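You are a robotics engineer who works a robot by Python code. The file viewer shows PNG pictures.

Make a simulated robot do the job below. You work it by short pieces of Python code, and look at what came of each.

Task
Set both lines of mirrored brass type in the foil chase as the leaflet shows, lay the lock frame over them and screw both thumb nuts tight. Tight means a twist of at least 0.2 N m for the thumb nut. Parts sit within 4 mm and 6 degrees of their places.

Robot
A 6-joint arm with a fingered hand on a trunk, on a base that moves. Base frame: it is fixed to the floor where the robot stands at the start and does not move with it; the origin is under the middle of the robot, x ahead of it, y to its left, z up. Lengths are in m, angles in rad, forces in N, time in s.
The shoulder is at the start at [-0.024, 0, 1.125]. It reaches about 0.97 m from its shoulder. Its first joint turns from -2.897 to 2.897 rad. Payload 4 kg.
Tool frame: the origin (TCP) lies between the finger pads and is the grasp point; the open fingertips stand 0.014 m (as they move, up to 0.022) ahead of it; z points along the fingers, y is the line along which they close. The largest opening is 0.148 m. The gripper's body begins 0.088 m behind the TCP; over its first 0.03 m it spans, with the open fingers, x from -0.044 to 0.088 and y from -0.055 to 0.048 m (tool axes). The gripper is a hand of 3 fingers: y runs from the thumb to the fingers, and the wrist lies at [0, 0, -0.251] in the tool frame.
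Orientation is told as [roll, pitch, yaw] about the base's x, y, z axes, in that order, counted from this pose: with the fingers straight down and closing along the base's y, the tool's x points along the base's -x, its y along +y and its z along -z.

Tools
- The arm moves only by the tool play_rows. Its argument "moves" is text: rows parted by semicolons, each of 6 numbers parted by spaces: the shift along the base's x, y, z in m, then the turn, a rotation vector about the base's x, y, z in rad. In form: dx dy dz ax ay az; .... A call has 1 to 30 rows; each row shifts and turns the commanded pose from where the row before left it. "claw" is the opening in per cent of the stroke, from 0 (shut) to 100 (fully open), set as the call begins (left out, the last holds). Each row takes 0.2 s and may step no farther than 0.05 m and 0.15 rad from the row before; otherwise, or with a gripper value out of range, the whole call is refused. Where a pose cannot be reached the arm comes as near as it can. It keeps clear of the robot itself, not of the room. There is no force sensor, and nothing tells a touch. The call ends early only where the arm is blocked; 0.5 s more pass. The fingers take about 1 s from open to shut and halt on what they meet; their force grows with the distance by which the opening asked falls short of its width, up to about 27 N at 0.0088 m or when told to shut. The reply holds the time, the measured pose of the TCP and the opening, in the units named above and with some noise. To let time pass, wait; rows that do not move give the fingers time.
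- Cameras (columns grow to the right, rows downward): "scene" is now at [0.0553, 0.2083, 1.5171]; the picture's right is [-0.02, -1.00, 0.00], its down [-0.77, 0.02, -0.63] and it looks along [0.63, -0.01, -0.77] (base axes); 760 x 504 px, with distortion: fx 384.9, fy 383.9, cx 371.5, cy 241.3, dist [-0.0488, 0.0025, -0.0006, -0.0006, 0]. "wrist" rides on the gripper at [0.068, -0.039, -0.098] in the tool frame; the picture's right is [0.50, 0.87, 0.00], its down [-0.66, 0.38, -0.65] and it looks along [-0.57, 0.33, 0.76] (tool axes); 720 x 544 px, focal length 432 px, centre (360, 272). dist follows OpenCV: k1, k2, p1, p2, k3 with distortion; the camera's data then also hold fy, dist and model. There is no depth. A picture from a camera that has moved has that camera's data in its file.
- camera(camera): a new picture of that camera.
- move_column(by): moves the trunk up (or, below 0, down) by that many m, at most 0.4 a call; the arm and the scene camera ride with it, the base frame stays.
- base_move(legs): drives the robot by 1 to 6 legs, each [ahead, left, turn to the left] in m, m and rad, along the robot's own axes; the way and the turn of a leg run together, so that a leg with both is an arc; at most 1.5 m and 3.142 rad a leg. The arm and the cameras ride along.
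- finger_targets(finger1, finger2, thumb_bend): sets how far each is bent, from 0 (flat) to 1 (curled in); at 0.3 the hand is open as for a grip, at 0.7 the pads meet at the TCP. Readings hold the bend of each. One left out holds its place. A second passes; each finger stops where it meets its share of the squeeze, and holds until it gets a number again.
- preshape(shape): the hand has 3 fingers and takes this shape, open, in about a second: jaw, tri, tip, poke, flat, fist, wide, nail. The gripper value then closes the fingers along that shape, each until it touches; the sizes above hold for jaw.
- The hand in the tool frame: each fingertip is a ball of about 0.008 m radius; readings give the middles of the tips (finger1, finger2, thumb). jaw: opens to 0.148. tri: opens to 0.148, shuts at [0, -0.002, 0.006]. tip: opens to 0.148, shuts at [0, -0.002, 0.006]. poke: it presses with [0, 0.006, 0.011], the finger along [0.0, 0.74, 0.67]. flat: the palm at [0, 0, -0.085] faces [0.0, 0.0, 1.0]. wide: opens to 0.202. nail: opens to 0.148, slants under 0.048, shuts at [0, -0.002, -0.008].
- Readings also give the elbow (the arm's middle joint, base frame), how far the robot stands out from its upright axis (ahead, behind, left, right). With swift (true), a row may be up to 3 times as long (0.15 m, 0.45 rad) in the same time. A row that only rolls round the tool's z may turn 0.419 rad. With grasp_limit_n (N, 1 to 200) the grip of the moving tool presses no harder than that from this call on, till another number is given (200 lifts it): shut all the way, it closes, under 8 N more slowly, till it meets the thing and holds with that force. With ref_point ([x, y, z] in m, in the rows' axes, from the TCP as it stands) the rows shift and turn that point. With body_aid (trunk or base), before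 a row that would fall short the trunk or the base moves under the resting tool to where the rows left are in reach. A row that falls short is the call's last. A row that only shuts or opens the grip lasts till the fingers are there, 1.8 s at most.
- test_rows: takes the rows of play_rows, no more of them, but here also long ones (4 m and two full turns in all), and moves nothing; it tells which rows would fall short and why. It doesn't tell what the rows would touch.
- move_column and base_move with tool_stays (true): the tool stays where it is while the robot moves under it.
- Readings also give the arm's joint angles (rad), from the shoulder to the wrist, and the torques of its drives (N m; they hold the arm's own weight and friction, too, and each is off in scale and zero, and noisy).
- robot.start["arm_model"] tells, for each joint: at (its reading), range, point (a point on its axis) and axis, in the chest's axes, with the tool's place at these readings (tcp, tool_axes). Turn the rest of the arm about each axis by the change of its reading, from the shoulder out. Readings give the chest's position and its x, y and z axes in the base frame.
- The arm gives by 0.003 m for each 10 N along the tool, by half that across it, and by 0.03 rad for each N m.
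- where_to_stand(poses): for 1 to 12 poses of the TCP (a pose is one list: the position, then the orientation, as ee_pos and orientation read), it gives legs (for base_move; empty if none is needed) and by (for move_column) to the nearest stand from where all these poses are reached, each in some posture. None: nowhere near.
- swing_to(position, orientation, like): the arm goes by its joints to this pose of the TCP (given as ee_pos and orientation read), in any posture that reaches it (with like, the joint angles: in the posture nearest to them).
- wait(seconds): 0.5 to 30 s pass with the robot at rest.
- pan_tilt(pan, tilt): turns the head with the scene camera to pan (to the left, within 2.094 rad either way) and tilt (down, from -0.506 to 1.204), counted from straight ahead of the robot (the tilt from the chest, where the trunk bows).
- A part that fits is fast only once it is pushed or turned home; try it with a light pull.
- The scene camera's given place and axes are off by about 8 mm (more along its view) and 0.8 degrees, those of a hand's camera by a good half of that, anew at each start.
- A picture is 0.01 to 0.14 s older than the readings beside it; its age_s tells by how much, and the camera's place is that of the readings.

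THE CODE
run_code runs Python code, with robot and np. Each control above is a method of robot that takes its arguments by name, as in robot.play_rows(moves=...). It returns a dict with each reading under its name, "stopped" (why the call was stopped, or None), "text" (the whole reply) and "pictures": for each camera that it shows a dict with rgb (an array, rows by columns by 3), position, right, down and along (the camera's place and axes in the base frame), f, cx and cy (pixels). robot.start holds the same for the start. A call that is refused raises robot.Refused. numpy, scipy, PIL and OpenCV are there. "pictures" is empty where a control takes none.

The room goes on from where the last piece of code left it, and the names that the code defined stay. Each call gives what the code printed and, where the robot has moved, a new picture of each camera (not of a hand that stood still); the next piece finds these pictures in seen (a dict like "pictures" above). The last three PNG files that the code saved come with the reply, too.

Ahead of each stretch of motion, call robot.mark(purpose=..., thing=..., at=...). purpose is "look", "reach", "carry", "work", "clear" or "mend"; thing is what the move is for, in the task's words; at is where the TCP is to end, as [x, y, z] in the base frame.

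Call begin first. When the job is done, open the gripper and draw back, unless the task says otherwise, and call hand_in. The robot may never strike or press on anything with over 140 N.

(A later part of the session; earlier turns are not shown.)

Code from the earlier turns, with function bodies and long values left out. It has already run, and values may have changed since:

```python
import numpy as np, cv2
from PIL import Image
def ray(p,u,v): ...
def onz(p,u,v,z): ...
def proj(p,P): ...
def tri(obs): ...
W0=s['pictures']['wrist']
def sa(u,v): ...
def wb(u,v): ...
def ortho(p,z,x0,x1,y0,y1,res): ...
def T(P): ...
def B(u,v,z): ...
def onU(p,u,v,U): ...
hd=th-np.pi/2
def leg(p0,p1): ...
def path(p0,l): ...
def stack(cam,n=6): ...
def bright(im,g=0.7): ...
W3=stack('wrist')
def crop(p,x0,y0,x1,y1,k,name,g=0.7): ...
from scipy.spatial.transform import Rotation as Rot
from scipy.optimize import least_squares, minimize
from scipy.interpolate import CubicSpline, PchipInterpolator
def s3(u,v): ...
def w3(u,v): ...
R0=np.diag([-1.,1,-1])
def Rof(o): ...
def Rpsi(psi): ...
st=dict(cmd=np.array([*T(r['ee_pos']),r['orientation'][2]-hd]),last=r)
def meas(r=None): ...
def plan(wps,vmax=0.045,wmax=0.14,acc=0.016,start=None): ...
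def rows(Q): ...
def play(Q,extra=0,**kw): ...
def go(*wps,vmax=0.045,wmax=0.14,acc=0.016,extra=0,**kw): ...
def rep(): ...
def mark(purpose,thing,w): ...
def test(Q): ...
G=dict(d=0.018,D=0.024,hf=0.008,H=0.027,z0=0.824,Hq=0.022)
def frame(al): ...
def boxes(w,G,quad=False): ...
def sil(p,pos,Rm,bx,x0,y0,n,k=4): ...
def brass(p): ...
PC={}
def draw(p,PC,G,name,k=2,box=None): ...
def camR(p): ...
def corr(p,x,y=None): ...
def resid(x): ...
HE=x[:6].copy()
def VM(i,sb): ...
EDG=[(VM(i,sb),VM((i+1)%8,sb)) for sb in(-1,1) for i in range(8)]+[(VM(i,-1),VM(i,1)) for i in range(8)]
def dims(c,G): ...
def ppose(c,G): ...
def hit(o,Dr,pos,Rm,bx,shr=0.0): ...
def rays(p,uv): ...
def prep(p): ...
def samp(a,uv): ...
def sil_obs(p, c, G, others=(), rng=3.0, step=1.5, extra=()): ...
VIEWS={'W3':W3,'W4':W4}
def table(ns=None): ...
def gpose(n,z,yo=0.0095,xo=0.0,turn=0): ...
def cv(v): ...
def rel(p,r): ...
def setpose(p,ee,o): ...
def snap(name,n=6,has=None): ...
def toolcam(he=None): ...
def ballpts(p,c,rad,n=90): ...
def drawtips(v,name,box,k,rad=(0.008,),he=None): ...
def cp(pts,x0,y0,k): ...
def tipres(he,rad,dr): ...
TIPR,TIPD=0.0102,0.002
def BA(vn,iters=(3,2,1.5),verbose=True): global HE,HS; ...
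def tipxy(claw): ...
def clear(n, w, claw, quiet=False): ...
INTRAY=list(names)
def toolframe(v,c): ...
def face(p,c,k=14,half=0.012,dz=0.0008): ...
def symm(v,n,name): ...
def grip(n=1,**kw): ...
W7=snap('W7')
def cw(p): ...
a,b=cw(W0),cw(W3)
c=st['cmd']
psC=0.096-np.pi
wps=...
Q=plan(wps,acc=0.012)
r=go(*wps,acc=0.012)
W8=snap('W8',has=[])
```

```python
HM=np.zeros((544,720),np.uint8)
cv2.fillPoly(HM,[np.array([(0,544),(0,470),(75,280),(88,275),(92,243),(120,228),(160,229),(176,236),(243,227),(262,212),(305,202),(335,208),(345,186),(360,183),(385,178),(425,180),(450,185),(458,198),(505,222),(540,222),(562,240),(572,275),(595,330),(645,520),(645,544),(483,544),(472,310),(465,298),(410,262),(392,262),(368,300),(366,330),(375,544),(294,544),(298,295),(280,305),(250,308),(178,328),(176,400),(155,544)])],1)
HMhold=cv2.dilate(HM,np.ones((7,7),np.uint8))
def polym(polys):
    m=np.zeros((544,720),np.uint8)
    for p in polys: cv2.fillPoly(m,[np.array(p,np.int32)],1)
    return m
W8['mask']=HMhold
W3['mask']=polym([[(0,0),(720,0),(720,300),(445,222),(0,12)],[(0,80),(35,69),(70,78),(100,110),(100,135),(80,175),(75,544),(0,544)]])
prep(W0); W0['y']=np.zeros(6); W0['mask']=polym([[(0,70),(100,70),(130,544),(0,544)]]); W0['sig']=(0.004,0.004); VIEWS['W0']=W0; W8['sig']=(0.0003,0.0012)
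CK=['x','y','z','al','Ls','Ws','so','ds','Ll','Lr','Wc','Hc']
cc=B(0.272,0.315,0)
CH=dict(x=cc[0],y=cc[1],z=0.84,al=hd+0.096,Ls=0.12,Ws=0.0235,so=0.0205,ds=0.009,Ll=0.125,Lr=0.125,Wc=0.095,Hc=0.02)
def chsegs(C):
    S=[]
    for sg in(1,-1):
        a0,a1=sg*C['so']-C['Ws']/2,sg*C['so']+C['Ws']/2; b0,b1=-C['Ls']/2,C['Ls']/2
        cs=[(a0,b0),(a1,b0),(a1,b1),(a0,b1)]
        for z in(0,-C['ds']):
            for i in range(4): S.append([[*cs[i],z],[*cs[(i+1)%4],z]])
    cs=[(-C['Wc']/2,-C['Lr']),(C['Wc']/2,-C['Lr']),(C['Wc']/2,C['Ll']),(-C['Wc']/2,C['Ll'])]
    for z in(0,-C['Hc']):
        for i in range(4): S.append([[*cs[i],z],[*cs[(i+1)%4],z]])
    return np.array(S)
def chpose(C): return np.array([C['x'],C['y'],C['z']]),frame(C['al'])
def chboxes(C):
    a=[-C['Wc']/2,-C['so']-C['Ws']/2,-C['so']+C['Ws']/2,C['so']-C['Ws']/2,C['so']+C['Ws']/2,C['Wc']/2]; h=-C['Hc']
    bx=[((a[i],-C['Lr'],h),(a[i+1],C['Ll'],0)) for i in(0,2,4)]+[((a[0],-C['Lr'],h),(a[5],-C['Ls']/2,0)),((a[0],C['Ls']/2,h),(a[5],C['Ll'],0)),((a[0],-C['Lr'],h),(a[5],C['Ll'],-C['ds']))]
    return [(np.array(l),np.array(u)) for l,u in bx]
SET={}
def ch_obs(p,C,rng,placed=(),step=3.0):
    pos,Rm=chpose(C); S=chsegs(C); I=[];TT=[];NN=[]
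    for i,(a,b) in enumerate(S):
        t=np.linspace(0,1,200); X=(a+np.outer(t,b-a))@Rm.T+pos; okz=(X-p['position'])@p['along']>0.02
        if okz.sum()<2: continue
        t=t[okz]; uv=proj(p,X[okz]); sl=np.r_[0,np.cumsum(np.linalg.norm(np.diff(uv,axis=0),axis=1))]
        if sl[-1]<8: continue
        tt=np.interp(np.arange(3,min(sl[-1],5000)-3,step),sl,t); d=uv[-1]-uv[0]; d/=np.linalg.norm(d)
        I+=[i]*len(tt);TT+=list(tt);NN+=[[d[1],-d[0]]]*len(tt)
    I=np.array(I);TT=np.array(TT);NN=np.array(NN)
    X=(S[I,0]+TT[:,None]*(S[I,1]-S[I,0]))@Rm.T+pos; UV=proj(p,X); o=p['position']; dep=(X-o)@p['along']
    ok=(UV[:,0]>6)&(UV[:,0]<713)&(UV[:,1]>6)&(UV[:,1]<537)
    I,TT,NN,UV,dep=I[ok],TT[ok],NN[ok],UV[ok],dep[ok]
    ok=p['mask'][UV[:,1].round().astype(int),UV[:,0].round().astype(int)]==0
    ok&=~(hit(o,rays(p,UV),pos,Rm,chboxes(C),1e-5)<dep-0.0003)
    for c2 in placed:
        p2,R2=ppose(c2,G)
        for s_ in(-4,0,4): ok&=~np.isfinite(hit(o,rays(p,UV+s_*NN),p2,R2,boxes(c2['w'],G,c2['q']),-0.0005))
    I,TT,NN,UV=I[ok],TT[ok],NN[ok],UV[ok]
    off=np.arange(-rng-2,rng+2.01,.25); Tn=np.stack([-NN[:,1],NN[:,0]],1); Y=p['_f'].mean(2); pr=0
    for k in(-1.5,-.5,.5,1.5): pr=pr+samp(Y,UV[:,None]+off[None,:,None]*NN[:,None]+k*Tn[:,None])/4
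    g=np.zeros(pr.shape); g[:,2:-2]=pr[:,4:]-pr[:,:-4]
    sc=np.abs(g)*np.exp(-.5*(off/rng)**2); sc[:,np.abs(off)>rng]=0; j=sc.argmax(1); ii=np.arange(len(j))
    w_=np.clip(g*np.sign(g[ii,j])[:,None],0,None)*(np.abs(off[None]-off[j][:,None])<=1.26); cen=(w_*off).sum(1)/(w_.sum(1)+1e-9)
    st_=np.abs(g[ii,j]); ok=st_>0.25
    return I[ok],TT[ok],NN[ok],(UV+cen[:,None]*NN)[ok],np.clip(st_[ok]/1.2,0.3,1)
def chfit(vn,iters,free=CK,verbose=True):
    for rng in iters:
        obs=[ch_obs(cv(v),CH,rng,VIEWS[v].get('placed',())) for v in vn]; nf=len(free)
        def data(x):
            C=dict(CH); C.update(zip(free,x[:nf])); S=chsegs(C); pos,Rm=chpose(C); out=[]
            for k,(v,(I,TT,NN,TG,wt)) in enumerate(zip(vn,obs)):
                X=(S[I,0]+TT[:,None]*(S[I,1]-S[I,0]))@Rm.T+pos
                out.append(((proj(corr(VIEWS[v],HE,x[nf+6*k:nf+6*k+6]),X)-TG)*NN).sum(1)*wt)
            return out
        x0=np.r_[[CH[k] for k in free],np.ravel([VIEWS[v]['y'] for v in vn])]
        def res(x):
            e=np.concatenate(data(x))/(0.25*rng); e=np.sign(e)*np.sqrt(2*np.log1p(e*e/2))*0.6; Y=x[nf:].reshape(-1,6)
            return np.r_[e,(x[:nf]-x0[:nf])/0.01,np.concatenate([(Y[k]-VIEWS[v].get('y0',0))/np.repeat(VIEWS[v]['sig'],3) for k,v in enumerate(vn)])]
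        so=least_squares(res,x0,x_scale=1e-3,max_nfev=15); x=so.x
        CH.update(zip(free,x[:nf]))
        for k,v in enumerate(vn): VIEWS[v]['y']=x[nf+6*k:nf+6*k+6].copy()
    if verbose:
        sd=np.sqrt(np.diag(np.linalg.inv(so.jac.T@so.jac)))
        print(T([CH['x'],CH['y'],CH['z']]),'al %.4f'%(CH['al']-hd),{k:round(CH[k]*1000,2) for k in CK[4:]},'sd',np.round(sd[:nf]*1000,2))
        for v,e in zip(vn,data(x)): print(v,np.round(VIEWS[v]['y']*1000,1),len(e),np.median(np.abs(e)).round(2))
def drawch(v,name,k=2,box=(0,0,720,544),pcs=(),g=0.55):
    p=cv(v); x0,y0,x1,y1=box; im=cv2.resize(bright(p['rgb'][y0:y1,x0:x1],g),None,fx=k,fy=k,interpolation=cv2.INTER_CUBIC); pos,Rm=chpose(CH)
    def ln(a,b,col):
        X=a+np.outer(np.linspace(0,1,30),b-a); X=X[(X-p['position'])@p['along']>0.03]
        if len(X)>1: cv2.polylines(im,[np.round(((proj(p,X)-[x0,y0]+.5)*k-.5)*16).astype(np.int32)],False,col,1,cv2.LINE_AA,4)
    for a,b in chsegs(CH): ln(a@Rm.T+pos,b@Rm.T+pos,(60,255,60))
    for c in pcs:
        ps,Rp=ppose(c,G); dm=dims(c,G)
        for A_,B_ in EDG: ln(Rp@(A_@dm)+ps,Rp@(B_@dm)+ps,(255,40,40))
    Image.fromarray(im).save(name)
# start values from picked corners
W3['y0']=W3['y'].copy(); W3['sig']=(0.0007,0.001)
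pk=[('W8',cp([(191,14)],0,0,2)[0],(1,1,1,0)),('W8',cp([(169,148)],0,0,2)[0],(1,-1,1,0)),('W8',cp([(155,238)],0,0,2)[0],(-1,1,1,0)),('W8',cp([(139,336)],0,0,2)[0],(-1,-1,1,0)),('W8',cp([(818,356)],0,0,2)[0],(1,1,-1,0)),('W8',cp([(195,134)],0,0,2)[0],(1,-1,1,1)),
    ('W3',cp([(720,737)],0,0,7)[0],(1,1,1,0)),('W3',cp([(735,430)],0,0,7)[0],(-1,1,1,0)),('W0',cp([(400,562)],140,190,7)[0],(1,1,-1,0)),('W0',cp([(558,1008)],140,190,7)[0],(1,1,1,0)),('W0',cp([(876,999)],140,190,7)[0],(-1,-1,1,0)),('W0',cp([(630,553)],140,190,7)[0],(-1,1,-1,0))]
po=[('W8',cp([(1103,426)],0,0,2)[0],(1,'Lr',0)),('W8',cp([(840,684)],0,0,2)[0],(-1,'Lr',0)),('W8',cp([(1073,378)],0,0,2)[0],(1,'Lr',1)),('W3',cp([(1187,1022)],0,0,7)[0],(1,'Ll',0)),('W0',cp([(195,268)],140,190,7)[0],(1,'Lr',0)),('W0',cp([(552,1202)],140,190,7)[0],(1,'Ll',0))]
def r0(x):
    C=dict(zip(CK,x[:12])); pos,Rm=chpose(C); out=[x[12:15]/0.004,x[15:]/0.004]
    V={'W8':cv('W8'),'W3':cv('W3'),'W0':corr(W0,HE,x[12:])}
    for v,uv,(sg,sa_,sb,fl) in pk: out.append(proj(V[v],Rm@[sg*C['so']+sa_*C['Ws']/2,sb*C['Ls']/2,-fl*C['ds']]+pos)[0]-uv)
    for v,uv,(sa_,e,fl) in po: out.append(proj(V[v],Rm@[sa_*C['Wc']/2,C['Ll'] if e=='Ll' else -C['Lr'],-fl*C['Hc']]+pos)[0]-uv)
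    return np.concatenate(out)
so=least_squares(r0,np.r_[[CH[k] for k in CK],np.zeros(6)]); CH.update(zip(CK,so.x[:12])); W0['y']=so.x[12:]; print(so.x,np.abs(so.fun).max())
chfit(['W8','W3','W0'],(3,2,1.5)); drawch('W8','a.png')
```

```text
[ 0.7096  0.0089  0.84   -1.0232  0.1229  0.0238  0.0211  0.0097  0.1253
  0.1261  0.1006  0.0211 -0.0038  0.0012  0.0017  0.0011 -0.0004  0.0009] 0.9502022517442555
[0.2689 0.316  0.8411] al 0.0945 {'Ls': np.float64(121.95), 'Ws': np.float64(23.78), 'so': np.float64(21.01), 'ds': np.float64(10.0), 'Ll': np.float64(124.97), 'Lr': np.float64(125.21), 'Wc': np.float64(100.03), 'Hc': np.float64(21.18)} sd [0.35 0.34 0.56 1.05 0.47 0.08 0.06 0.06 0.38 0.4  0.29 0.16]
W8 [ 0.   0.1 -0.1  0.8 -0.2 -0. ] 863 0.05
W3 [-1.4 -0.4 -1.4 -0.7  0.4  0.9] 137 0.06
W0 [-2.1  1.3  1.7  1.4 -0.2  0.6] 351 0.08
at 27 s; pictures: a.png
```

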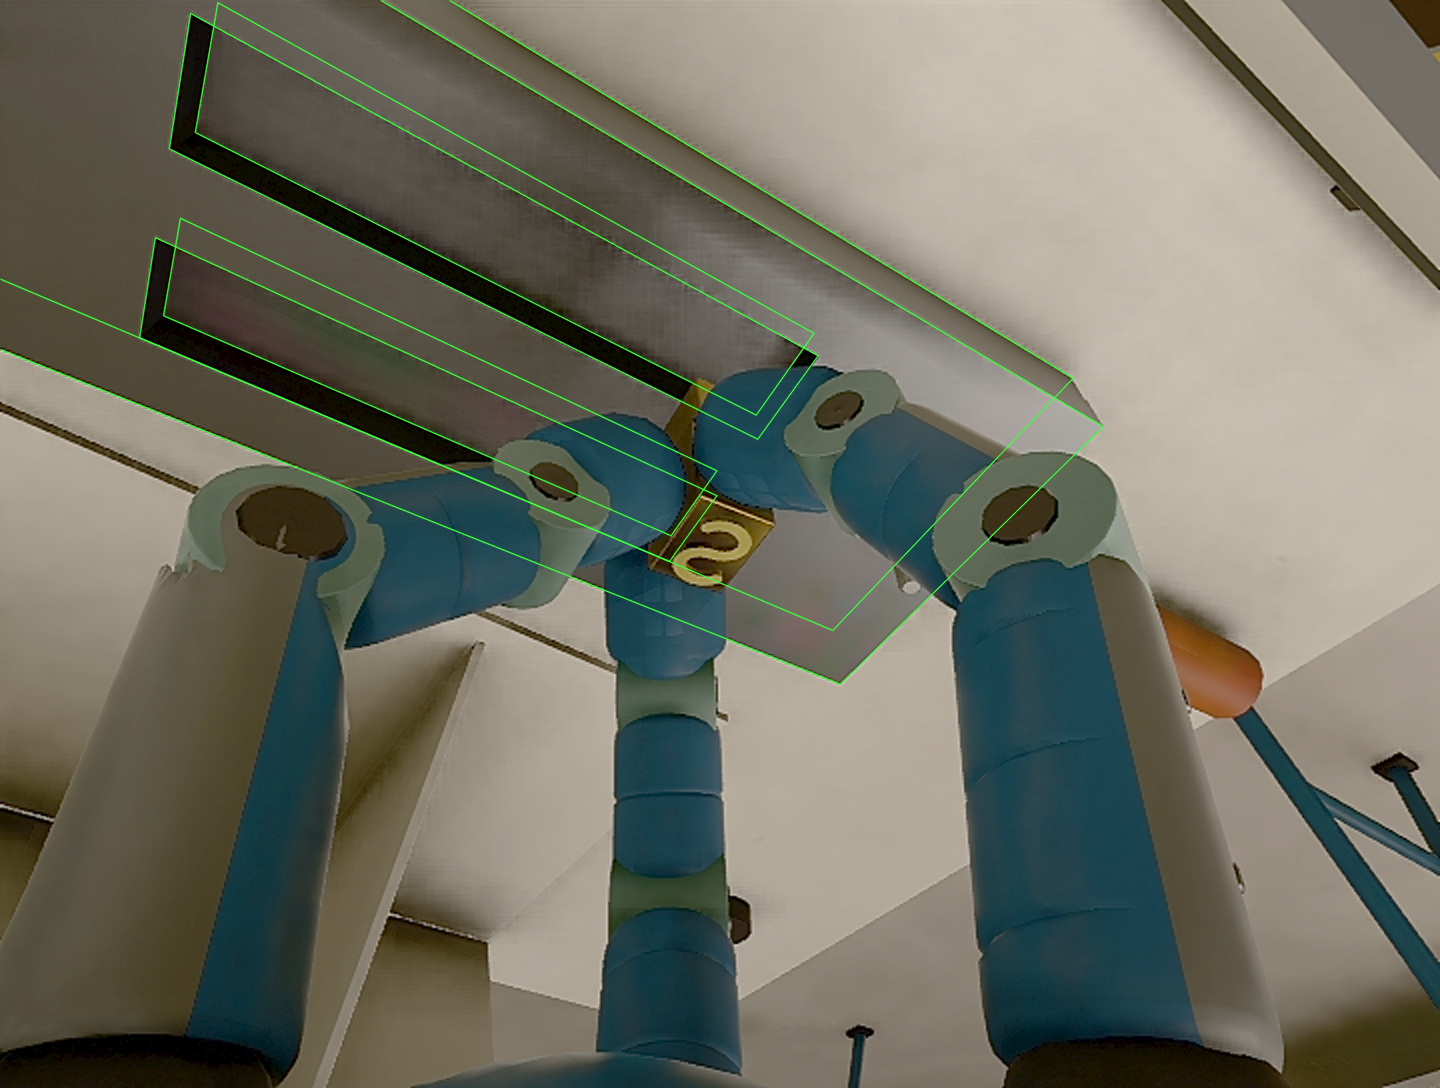

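```python
def tcview(v):
    v=VIEWS[v] if isinstance(v,str) else v; p=toolcam(); p.update({k:v[k] for k in('rgb','_f','_b')}); return p
def toolpose(v):
    v=VIEWS[v] if isinstance(v,str) else v; p=cv(v); tc=toolcam(); Rw=camR(p)@camR(tc).T; return p['position']-Rw@tc['position'],Rw
def mkc(n,pos,Rm): return dict(x=pos[0],y=pos[1],z=pos[2],R=Rm,al=np.arctan2(Rm[1,0],Rm[0,0]),w=PC[n]['w'],q=PC[n]['q'])
def lum(p,s_=0.7): return cv2.GaussianBlur(p['_f'][...,:2].mean(2),(0,0),s_)
def texture(vref,n):
    # top face (glyph, bevels) and the near upright edge, from a view where the sort's pose is known
    p=cv(vref); c=PC[n]; pos,Rm=ppose(c,G); dm=dims(c,G); H=dm[3]; hd_,hw=G['d']/2,c['w']/2
    cl=(p['position']-pos)@Rm; sa_,sb=np.sign(cl[0]),np.sign(cl[1])
    A_,B_=np.meshgrid(np.arange(-hd_+.0009,hd_+.0001,.00025),np.arange(-hw+.0009,hw+.0001,.00025))
    top=np.stack([A_.ravel()*sa_,B_.ravel()*sb,np.full(A_.size,H)],1)
    inner=(np.abs(top[:,0])<hd_-.0009)&(np.abs(top[:,1])<hw-.0007)
    if not c['q']: top[inner,2]+=0.0010
    return top,samp(lum(p),proj(p,top@Rm.T+pos)[:,None])[:,0]
def fingerhit(p,uv,tips,rad):
    d=rays(p,uv); d/=np.linalg.norm(d,axis=1)[:,None]; best=np.full(len(uv),np.inf)
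    for t,u in zip(tips,[(.866,.5),(-.866,.5),(0,-1)]):
        for s_ in(0,.005,.01,.015,.02):
            c=np.array(t)+np.r_[np.array(u)*(TIPD+s_*.7),-s_*.7]-p['position']; tc=d@c; h2=c@c-tc**2
            best=np.where(h2<rad**2,np.minimum(best,tc),best)
    return best
def held(v,n,tex,init=None,verbose=True,yaw0=0):
    p=tcview(v); Y=lum(p); top,ref=tex; tips=VIEWS[v]['read']['fingertips']
    Rb=np.diag([1.,-1,-1])@frame(yaw0)
    def pose(x): Rm=Rot.from_rotvec(x[3:6]).as_matrix()@Rb; return x[:3]+Rm@[0,0,-0.021],Rm
    def ph(x,Yi,rf):
        pos,Rm=pose(x); a=samp(Yi,proj(p,top@Rm.T+pos)[:,None])[:,0].astype(float); a-=a.mean(); b=rf-rf.mean(); return a/a.std()-b/b.std()
    x=np.r_[0,0.004,0.004,0,0,0] if init is None else init.copy()
    if init is None and not PC[n]['q']:
        best=min(((np.mean(ph(np.r_[a,b,x[2],0,0,c],Y,ref)**2),a,b,c) for a in np.arange(-.004,.0041,.0005) for b in np.arange(-.001,.011,.0005) for c in(-.1,0,.1)))
        x[0],x[1],x[5]=best[1:]
    wph=0.0 if PC[n]['q'] else 0.8
    for rng in(0,3,2,1.5,1.5):
        o=None
        if rng:
            pos,Rm=pose(x); o=sil_obs(p,mkc(n,pos,Rm),G,(),rng,step=1.0)
            if o is not None:
                X=(o[0]@dims(PC[n],G))@Rm.T+pos; dep=np.linalg.norm(X-p['position'],axis=1); uv=proj(p,X)
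                ok=~(fingerhit(p,uv,tips,0.0108)<dep); o=[a[ok] for a in o]
        def parts(x):
            pos,Rm=pose(x); e=np.zeros(0)
            if o is not None and len(o[0]): e=((proj(p,(o[0]@dims(PC[n],G))@Rm.T+pos)-o[2])*o[1]).sum(1)+G['bias']
            return ph(x,Y,ref),e
        x0=x.copy()
        def res(x):
            a,e=parts(x); e=e/0.35; e=np.sign(e)*np.sqrt(2*np.log1p(e*e/2))*0.6; a=a/0.3; a=np.sign(a)*np.sqrt(2*np.log1p(a*a/2))*0.3
            return np.r_[a*wph,e,(x[:3]-x0[:3])/0.002,x[3:5]/(0.1 if rng else 0.02),x[5]/0.2]
        def jac(x):
            h=np.r_[[5e-5]*3,[4e-3]*3]; return np.stack([(res(x+np.eye(6)[i]*h[i])-res(x-np.eye(6)[i]*h[i]))/(2*h[i]) for i in range(6)],1)
        so=least_squares(res,x,jac,x_scale=np.r_[[1e-3]*3,[.05]*3],max_nfev=25); x=so.x
    a,e=parts(x); pos,Rm=pose(x)
    if verbose: print('held',n,'grip pt',np.round(x[:3]*1000,2),'foot',np.round(pos*1000,2),'rot deg',np.round(np.degrees(x[3:]),2),'ph %.3f'%np.sqrt(np.mean(a**2)),'sil',len(e),np.round(np.median(np.abs(e)),2) if len(e) else None,'sd',np.round(np.sqrt(np.diag(np.linalg.inv(so.jac.T@so.jac)))*[1e3,1e3,1e3,57,57,57],2))
    return dict(x=x,pos=pos,R=Rm,n=n,o=o)
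def world(v,h):
    t,Rw=toolpose(v); return mkc(h['n'],t+Rw@h['pos'],Rw@h['R'])
def inchase(c):
    pos,Rm=ppose(c,G); cp_,Rc=chpose(CH); return (pos-cp_)@Rc,Rot.from_matrix(Rc.T@Rm).as_rotvec()
TEX={'S':texture('W6','S')}
h7=held('W7','S',TEX['S']); h=held('W8','S',TEX['S'])
c=world('W8',h); print(inchase(c))
drawch('W8','a.png',8,(280,160,440,320),[c]); crop(W8,280,160,440,320,8,'b.png',0.5)
```

```text
held S grip pt [-0.68  4.74  3.8 ] foot [-0.66  2.74 24.71] rot deg [5.45 0.06 0.02] ph 0.179 sil 119 0.18 sd [0.12 0.06 0.15 0.14 0.17 0.27]
held S grip pt [-0.5   5.04  3.83] foot [-0.36  2.98 24.73] rot deg [5.63 0.39 0.18] ph 0.231 sil 121 0.21 sd [0.12 0.06 0.16 0.14 0.17 0.26]
(array([ 0.0219, -0.0394,  0.033 ]), array([ 0.1029, -0.0061,  0.0004]))
at 27 s; pictures: a.png, b.png
```

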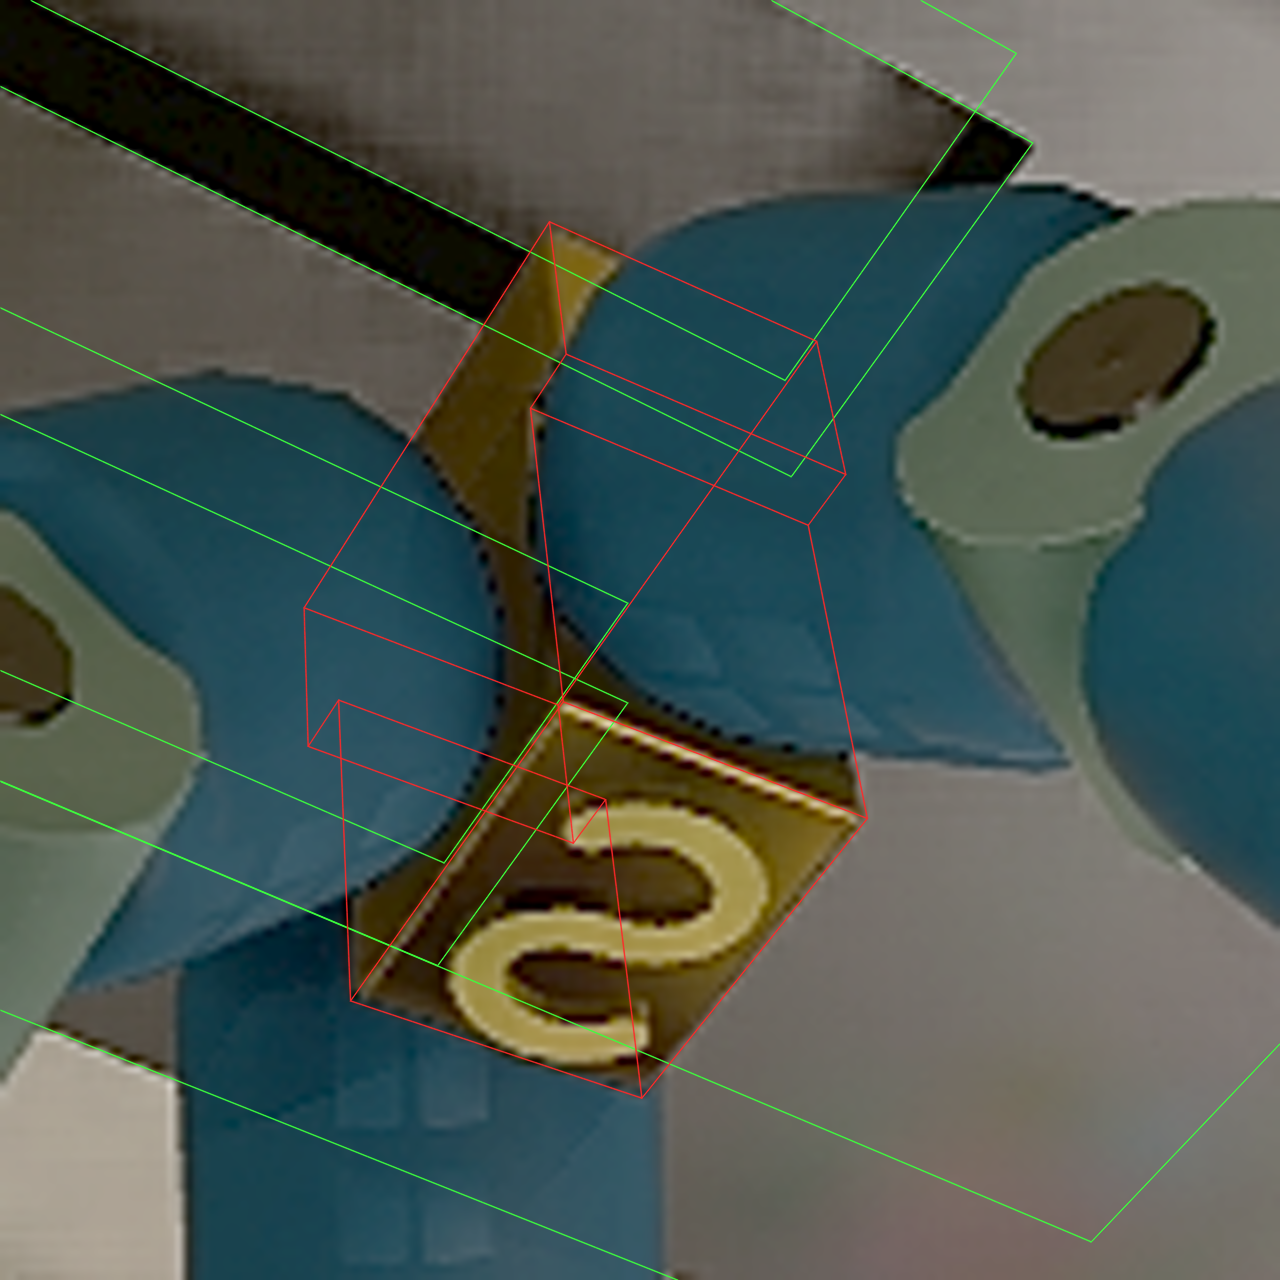

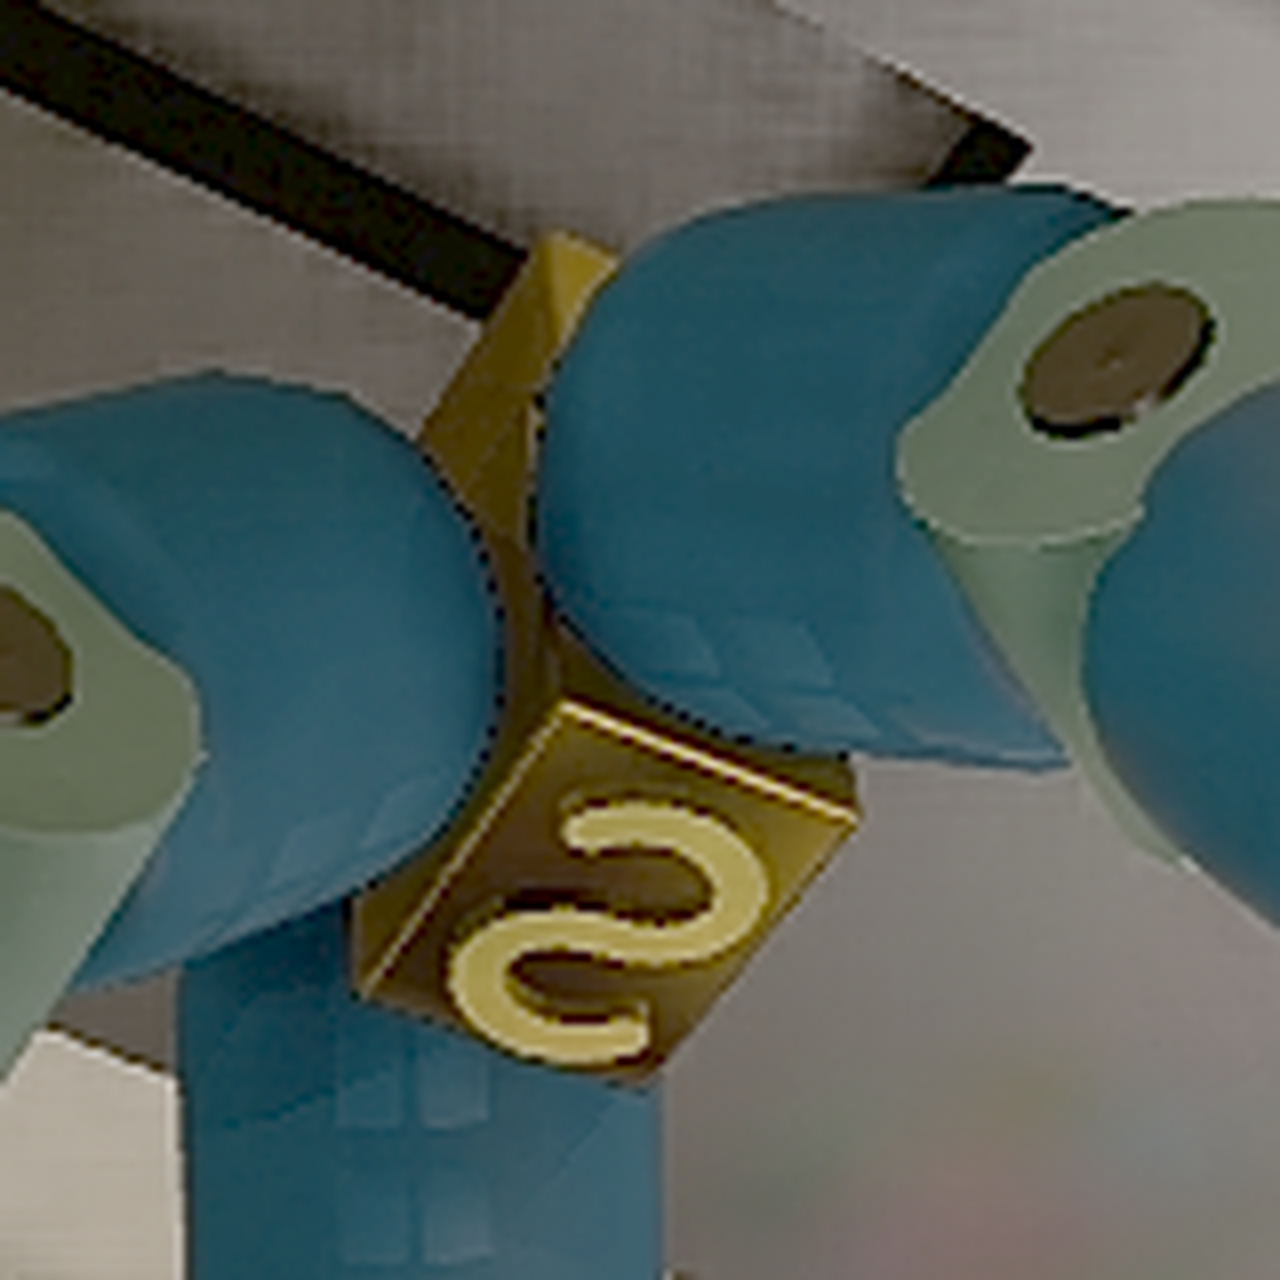

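```python
st['cmd']=np.r_[st['cmd'][:4],0,0]
def Rc(w): return Rot.from_rotvec([w[4],w[5],0]).as_matrix()@Rpsi(w[3])
def tow(P,R,near):
    z=-R[:,2]; ax=np.cross([0,0,1.],z); s_=np.linalg.norm(ax); tv=ax/s_*np.arcsin(min(s_,1)) if s_>1e-9 else np.zeros(3)
    Ry=Rot.from_rotvec(-tv).as_matrix()@R@R0; psi=np.arctan2(Ry[1,0],Ry[0,0])-hd; psi+=2*np.pi*round((near-psi)/(2*np.pi))
    return np.array([*T(P),psi,tv[0],tv[1]])
def meas(r=None):
    r=r or st['last']; return tow(r['ee_pos'],Rof(r['orientation']),st['cmd'][3])
def six(w): return np.r_[w,np.zeros(6-len(w))]
def plan(wps,vmax=0.045,wmax=0.14,acc=0.016,start=None):
    P=np.array([six(st['cmd'] if start is None else start)]+[six(w) for w in wps],float)
    def dist(D): return np.maximum(np.linalg.norm(D[:,:3],axis=1),np.linalg.norm(D[:,3:],axis=1)*vmax/wmax)
    d=dist(np.diff(P,axis=0)); keep=np.r_[True,d>1e-7]; P=P[keep]; d=d[d>1e-7]
    if len(P)<2: return P
    t=np.r_[0,np.cumsum(d)]; tt=np.linspace(0,t[-1],800)
    Q=PchipInterpolator(t,P)(tt) if len(P)>2 else P[0]+np.outer(tt/t[-1],P[1]-P[0])
    sarc=np.r_[0,np.cumsum(dist(np.diff(Q,axis=0)))]; Ltot=sarc[-1]; n=1
    while True:
        i=np.arange(n); w=np.minimum(np.minimum((i+0.6)*acc,(n-i-0.4)*acc),vmax)
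        if w.sum()>=Ltot: break
        n+=1
    ss=np.r_[0,np.cumsum(w)]*Ltot/w.sum()
    return np.stack([np.interp(ss,sarc,Q[:,k]) for k in range(6)],1)
def rows(Q):
    return ['%.6f %.6f %.6f %.6f %.6f %.6f'%(*(B(*b[:3])-B(*a[:3])),*Rot.from_matrix(Rc(b)@Rc(a).T).as_rotvec()) for a,b in zip(Q[:-1],Q[1:])]
def rep():
    r=st['last']; m=meas(); e=m-st['cmd']
    print('t',r['clock'],'at',m[:4],'err mm',np.round(e[:3]*1000,1),'mrad',np.round(e[3:]*1000),'w',r['width'],'q7',r['joint angles'][6],'tips',np.round(np.array(r['fingertips'])*1000,1).tolist())
def want(v,h,a,b,z,yaw=0,comp=True):
    # command that brings the held sort upright to (a,b,z) of the chase
    cp_,Rch=chpose(CH); Rp=Rch@frame(yaw); Rw=Rp@h['R'].T; t=cp_+Rch@[a,b,z]-Rw@h['pos']
    w=tow(t,Rw,st['cmd'][3])
    if comp:
        t0,R0_=toolpose(v); w=w-(tow(t0,R0_,st['cmd'][3])-VIEWS[v]['cmd'])
    return w
W8['cmd']=six(W8['cmd'])
bS=-CH['Ls']/2+PC['S']['w']/2+0.003
w=want('W8',h,CH['so'],bS,0.005); print(w)
r=go(w,acc=0.012,extra=1,grasp_limit_n=4,claw=8)
def look(name,n,tex,init=None,yaw0=0,free=()):
    p=snap(name,has=[]); p['mask']=HMhold; p['sig']=(0.0005,0.002); p['placed']=list(SET.values())
    chfit([name],(5,2.5,1.5),free=list(free),verbose=False); print(name,'view corr',np.round(p['y']*1000,1))
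    h=held(name,n,tex,init,yaw0=yaw0); c=world(name,h); a,b=inchase(c); print('in chase mm',np.round(a*1000,2),'deg',np.round(np.degrees(b),2)); return h,c
h,c=look('W9','S',TEX['S'],h['x'])
drawch('W9','a.png',5,(240,120,520,340),[c])
```

```text
[ 0.2255  0.3432  0.8715 -3.0461 -0.0483  0.091 ]
t 28.4 at [ 0.226   0.3431  0.8701 -3.043 ] err mm [ 0.5 -0.1 -1.4] mrad [ 3.  1. -0.] w 0.0167 q7 1.033 tips [[13.3, 5.0, 5.5], [-14.9, 5.9, 4.4], [-0.1, -12.1, 4.4]]
W9 view corr [-0.7  1.   0.7 -0.8  0.9 -0.1]
held S grip pt [-1.06  6.53  5.31] foot [-1.38  5.15 26.26] rot deg [ 3.77 -0.88 -0.16] ph 0.163 sil 128 0.13 sd [0.14 0.07 0.17 0.14 0.21 0.24]
in chase mm [ 20.18 -53.18   4.16] deg [-2.14  1.27  0.33]
at 28 s; pictures: scene, wrist, a.png
```

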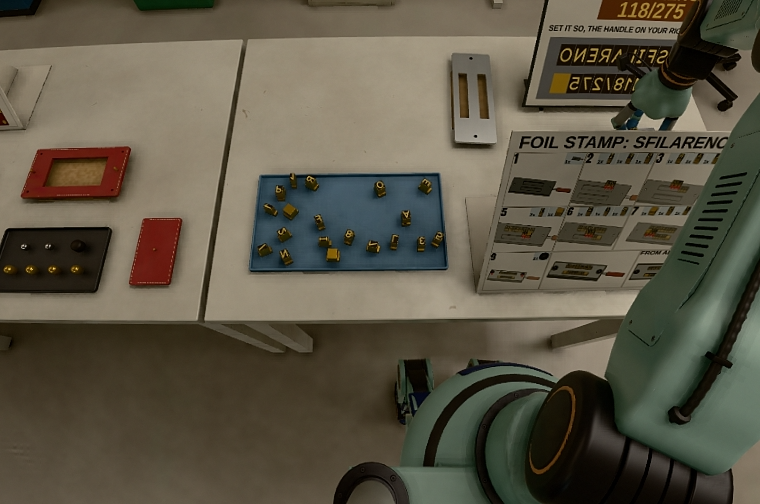

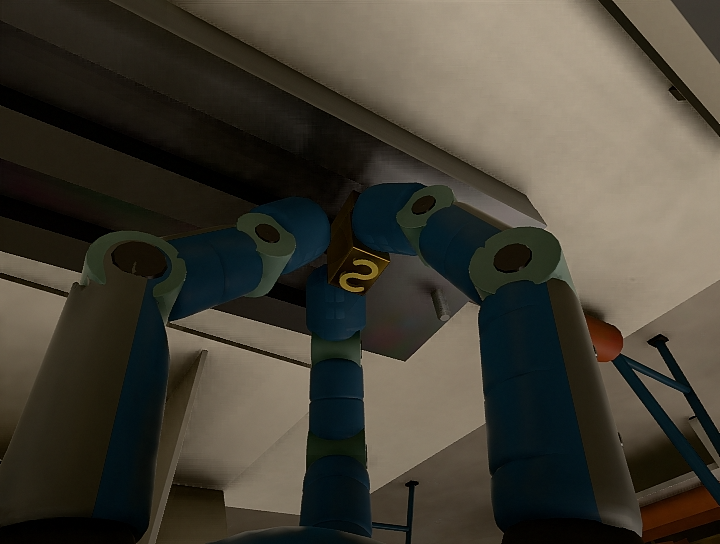

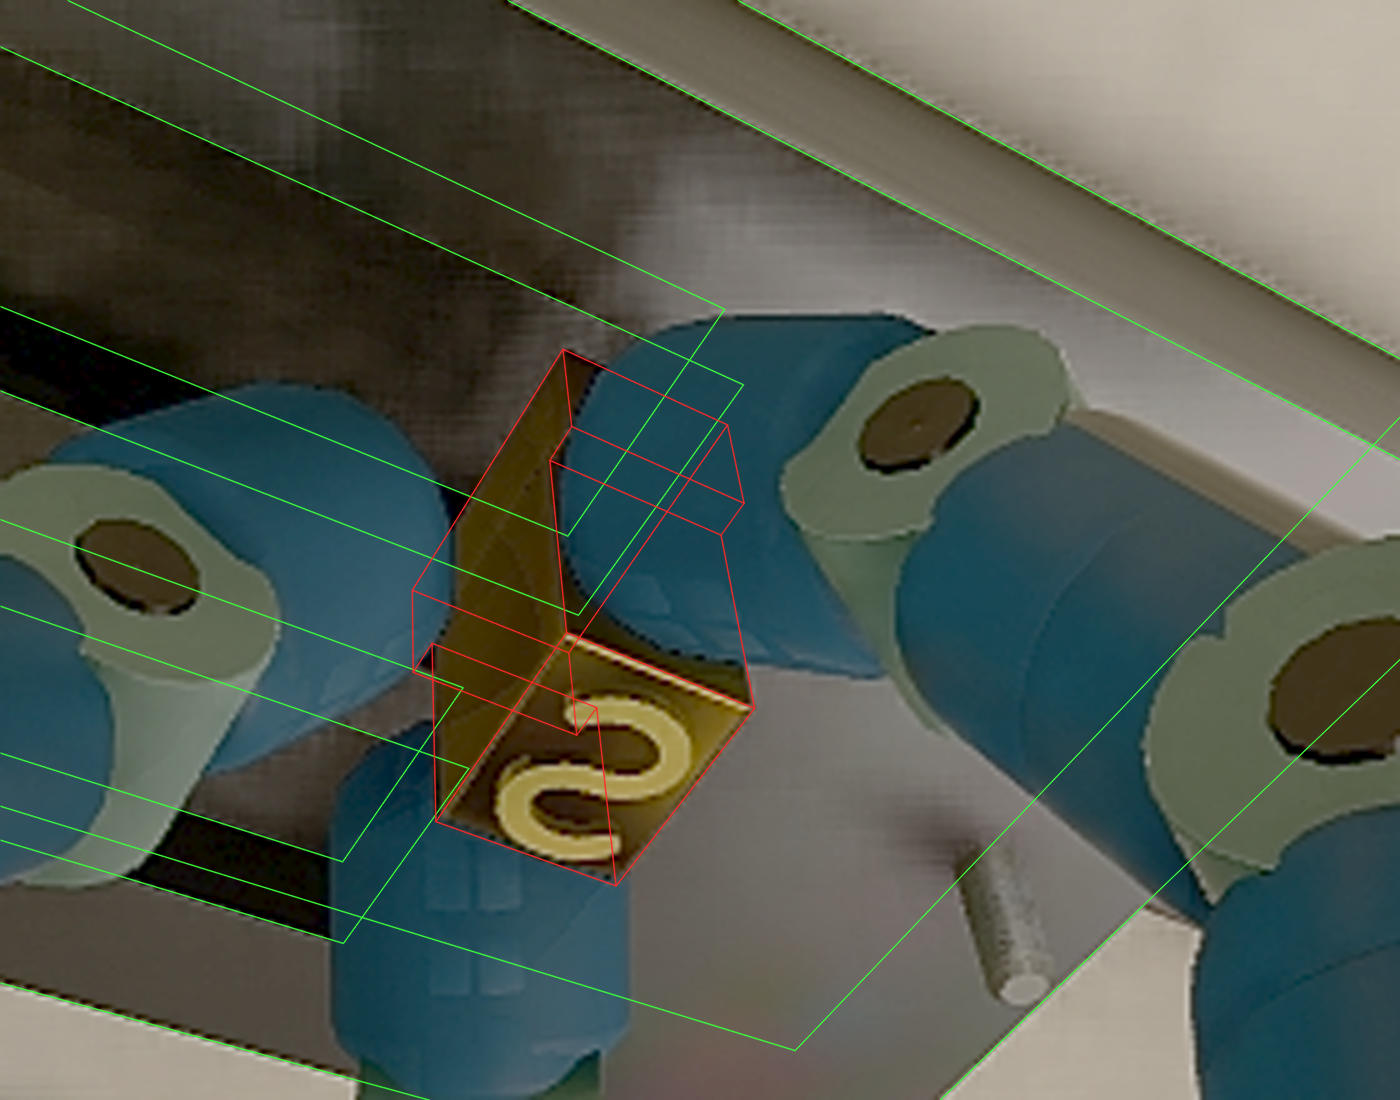

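```python
def handmask(p,base=None):
    a=cv2.GaussianBlur(p['rgb'],(0,0),1).astype(float)+2; x=(a[...,2]-a[...,0])/(a[...,2]+a[...,0]); gr=(a[...,1]-0.5*(a[...,0]+a[...,2]))/a[...,1]
    m=((x>0.15)|((gr>0.12)&(x>-0.1)&(a[...,1]>30))).astype(np.uint8); m=cv2.morphologyEx(m,cv2.MORPH_OPEN,np.ones((5,5),np.uint8))
    m=cv2.dilate(m,np.ones((11,11),np.uint8)); return m|(HMhold if base is None else base)
for v in('W8','W9'): VIEWS[v]['mask']=handmask(VIEWS[v]); VIEWS[v]['sig']=(0.0003,0.0012)
chfit(['W8','W9','W3','W0'],(2,1.5))
c=world('W9',h); print(inchase(c))
p=cv('W9'); o=ch_obs(p,CH,1.5); im=cv2.resize(bright(p['rgb'],0.45),None,fx=2,fy=2)
for u in o[3]: cv2.circle(im,tuple(np.round(u*2+.5).astype(int)),1,(255,0,0),-1)
Image.fromarray(im).save('a.png')
```

```text
[0.269  0.3164 0.8404] al 0.0947 {'Ls': np.float64(122.2), 'Ws': np.float64(23.85), 'so': np.float64(21.06), 'ds': np.float64(10.02), 'Ll': np.float64(125.16), 'Lr': np.float64(125.49), 'Wc': np.float64(100.26), 'Hc': np.float64(21.17)} sd [0.29 0.3  0.46 0.81 0.46 0.07 0.06 0.05 0.37 0.38 0.28 0.11]
W8 [ 0.4 -0.4 -0.4  0.9 -0.2  0.1] 863 0.06
W9 [-0.4  0.5  0.3 -0.2  0.9 -0. ] 808 0.06
W3 [-1.1 -0.3 -1.4 -0.6  0.2  1. ] 138 0.06
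W0 [-2.8  0.9  1.9  1.  -0.1  0.7] 350 0.08
(array([ 0.0204, -0.0532,  0.0044]), array([-0.037 ,  0.0226,  0.0056]))
at 28 s; pictures: a.png
```

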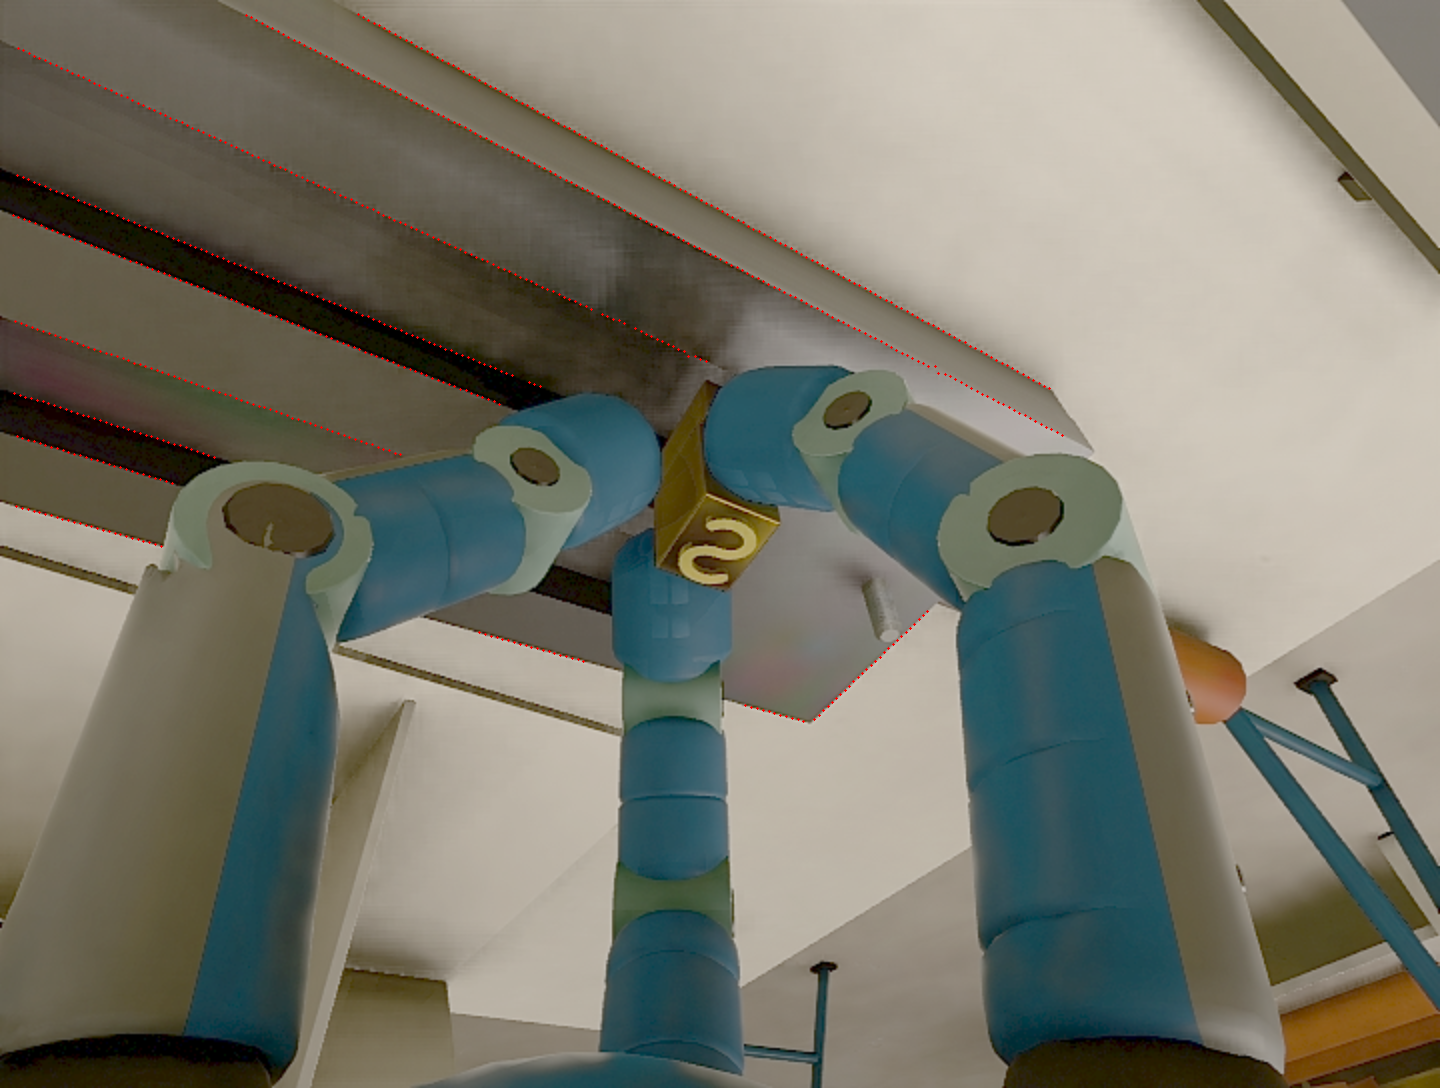

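```python
CH.update(Ls=0.122,Ws=0.0238,so=0.021,ds=0.010,Ll=0.125,Lr=0.125,Wc=0.100,Hc=0.0211)
for v in('W8','W9'): VIEWS[v]['sig']=(0.0004,0.0012)
chfit(['W8','W9','W3','W0'],(2,1.5),free=CK[:4])
print(inchase(world('W9',h)))
w=want('W9',h,0.021,-0.0525,0.0012); print(w-st['cmd'])
r=go(w,acc=0.012,extra=1)
def look(name,n,tex,init=None,yaw0=0,free=()):
    p=snap(name,has=[]); p['mask']=handmask(p); p['sig']=(0.0005,0.002); p['placed']=list(SET.values())
    chfit([name],(5,2.5,1.5),free=list(free),verbose=False); print(name,'view corr',np.round(p['y']*1000,1))
    h=held(name,n,tex,init,yaw0=yaw0); c=world(name,h); a,b=inchase(c); print('in chase mm',np.round(a*1000,2),'deg',np.round(np.degrees(b),2)); return h,c
h,c=look('W10','S',TEX['S'],h['x'])
drawch('W10','a.png',5,(240,120,520,340),[c])
```

```text
[0.269  0.3166 0.8408] al 0.0947 {'Ls': 122.0, 'Ws': 23.8, 'so': 21.0, 'ds': 10.0, 'Ll': 125.0, 'Lr': 125.0, 'Wc': 100.0, 'Hc': 21.1} sd [0.28 0.27 0.28 0.81]
W8 [ 0.3 -0.4 -0.5  1.2 -0.3  0.1] 864 0.06
W9 [-0.4  0.6  0.3 -0.2  0.8 -0.1] 808 0.06
W3 [-1.2 -0.6 -1.5 -0.8  0.4  1.1] 137 0.06
W0 [-1.4  1.   1.1  1.  -0.2  0.7] 350 0.08
(array([ 0.0201, -0.0531,  0.0041]), array([-0.0369,  0.0227,  0.0056]))
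[-0.0003  0.0004 -0.0026 -0.0066  0.0003 -0.043 ]
t 29.1 at [ 0.2258  0.344   0.8684 -3.0529] err mm [ 0.6  0.5 -0.6] mrad [-0.  2.  1.] w 0.018 q7 0.981 tips [[13.3, 5.0, 5.5], [-14.9, 5.9, 4.4], [0.5, -13.2, 3.7]]
W10 view corr [-0.7  1.1 -0.7  0.4 -0.8 -0.5]
held S grip pt [-0.79  6.58  5.  ] foot [-0.89  5.27 25.96] rot deg [ 3.58 -0.23 -0.59] ph 0.179 sil 99 0.2 sd [0.18 0.1  0.22 0.29 0.25 0.26]
in chase mm [ 21.36 -52.53   1.38] deg [-0.16 -0.55  0.24]
at 29 s; pictures: scene, wrist, a.png
```

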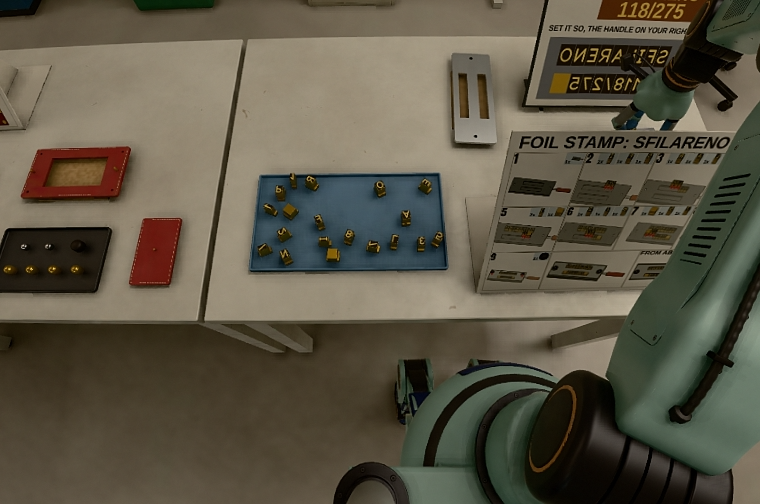

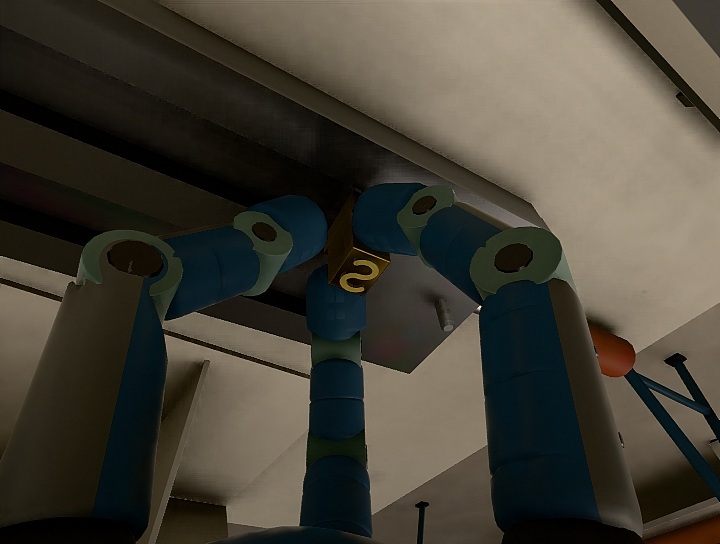

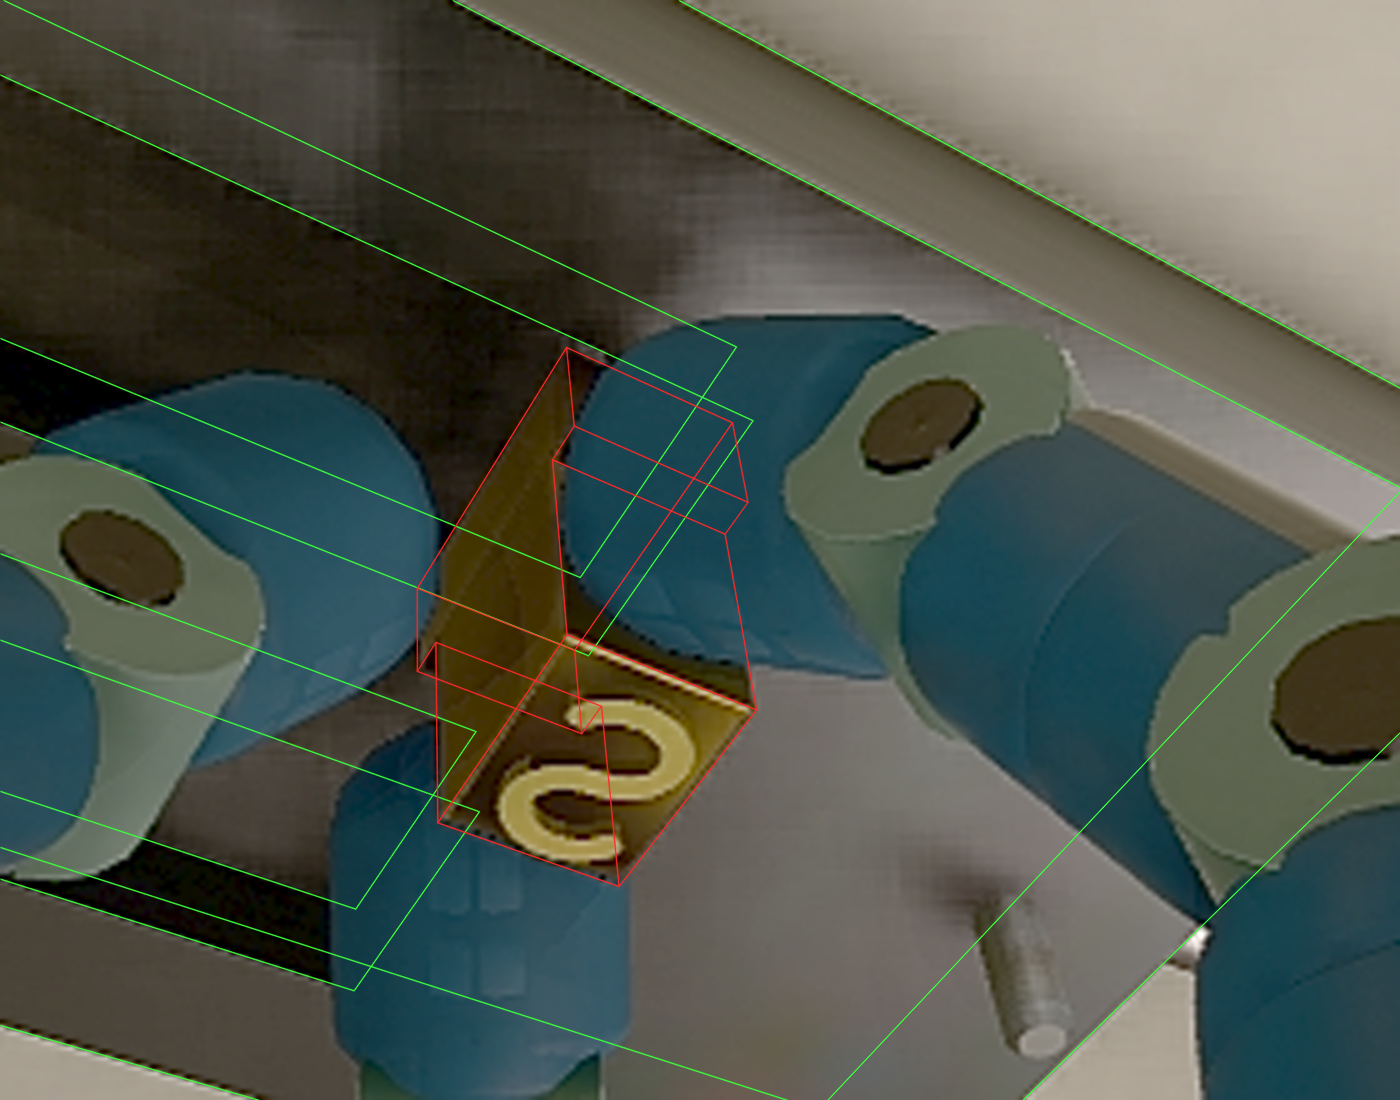

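```python
w=want('W10',h,0.0212,-0.0526,-0.0078); w[3:]=st['cmd'][3:]; 
w=st['cmd'].copy(); w[2]-=0.0092; w[1]-=0.0001
r=go(w,acc=0.004,extra=1)
h,c=look('W11','S',TEX['S'],h['x'])
drawch('W11','a.png',5,(240,120,520,340),[c])
```

```text
t 32.2 at [ 0.2249  0.3435  0.8606 -3.0529] err mm [-0.3 -0.   0.8] mrad [-0.  1.  1.] w 0.018 q7 0.981 tips [[13.3, 5.0, 5.5], [-14.9, 5.9, 4.4], [0.5, -13.2, 3.7]]
W11 view corr [-0.2  1.5 -1.6  0.8 -0.4 -0.4]
held S grip pt [-0.72  6.6   4.95] foot [-0.8   5.36 25.92] rot deg [ 3.39 -0.2  -0.83] ph 0.166 sil 136 0.13 sd [0.15 0.08 0.19 0.12 0.21 0.23]
in chase mm [ 20.77 -52.87  -7.34] deg [-0.36 -0.6   0.48]
at 32 s; pictures: scene, wrist, a.png
```

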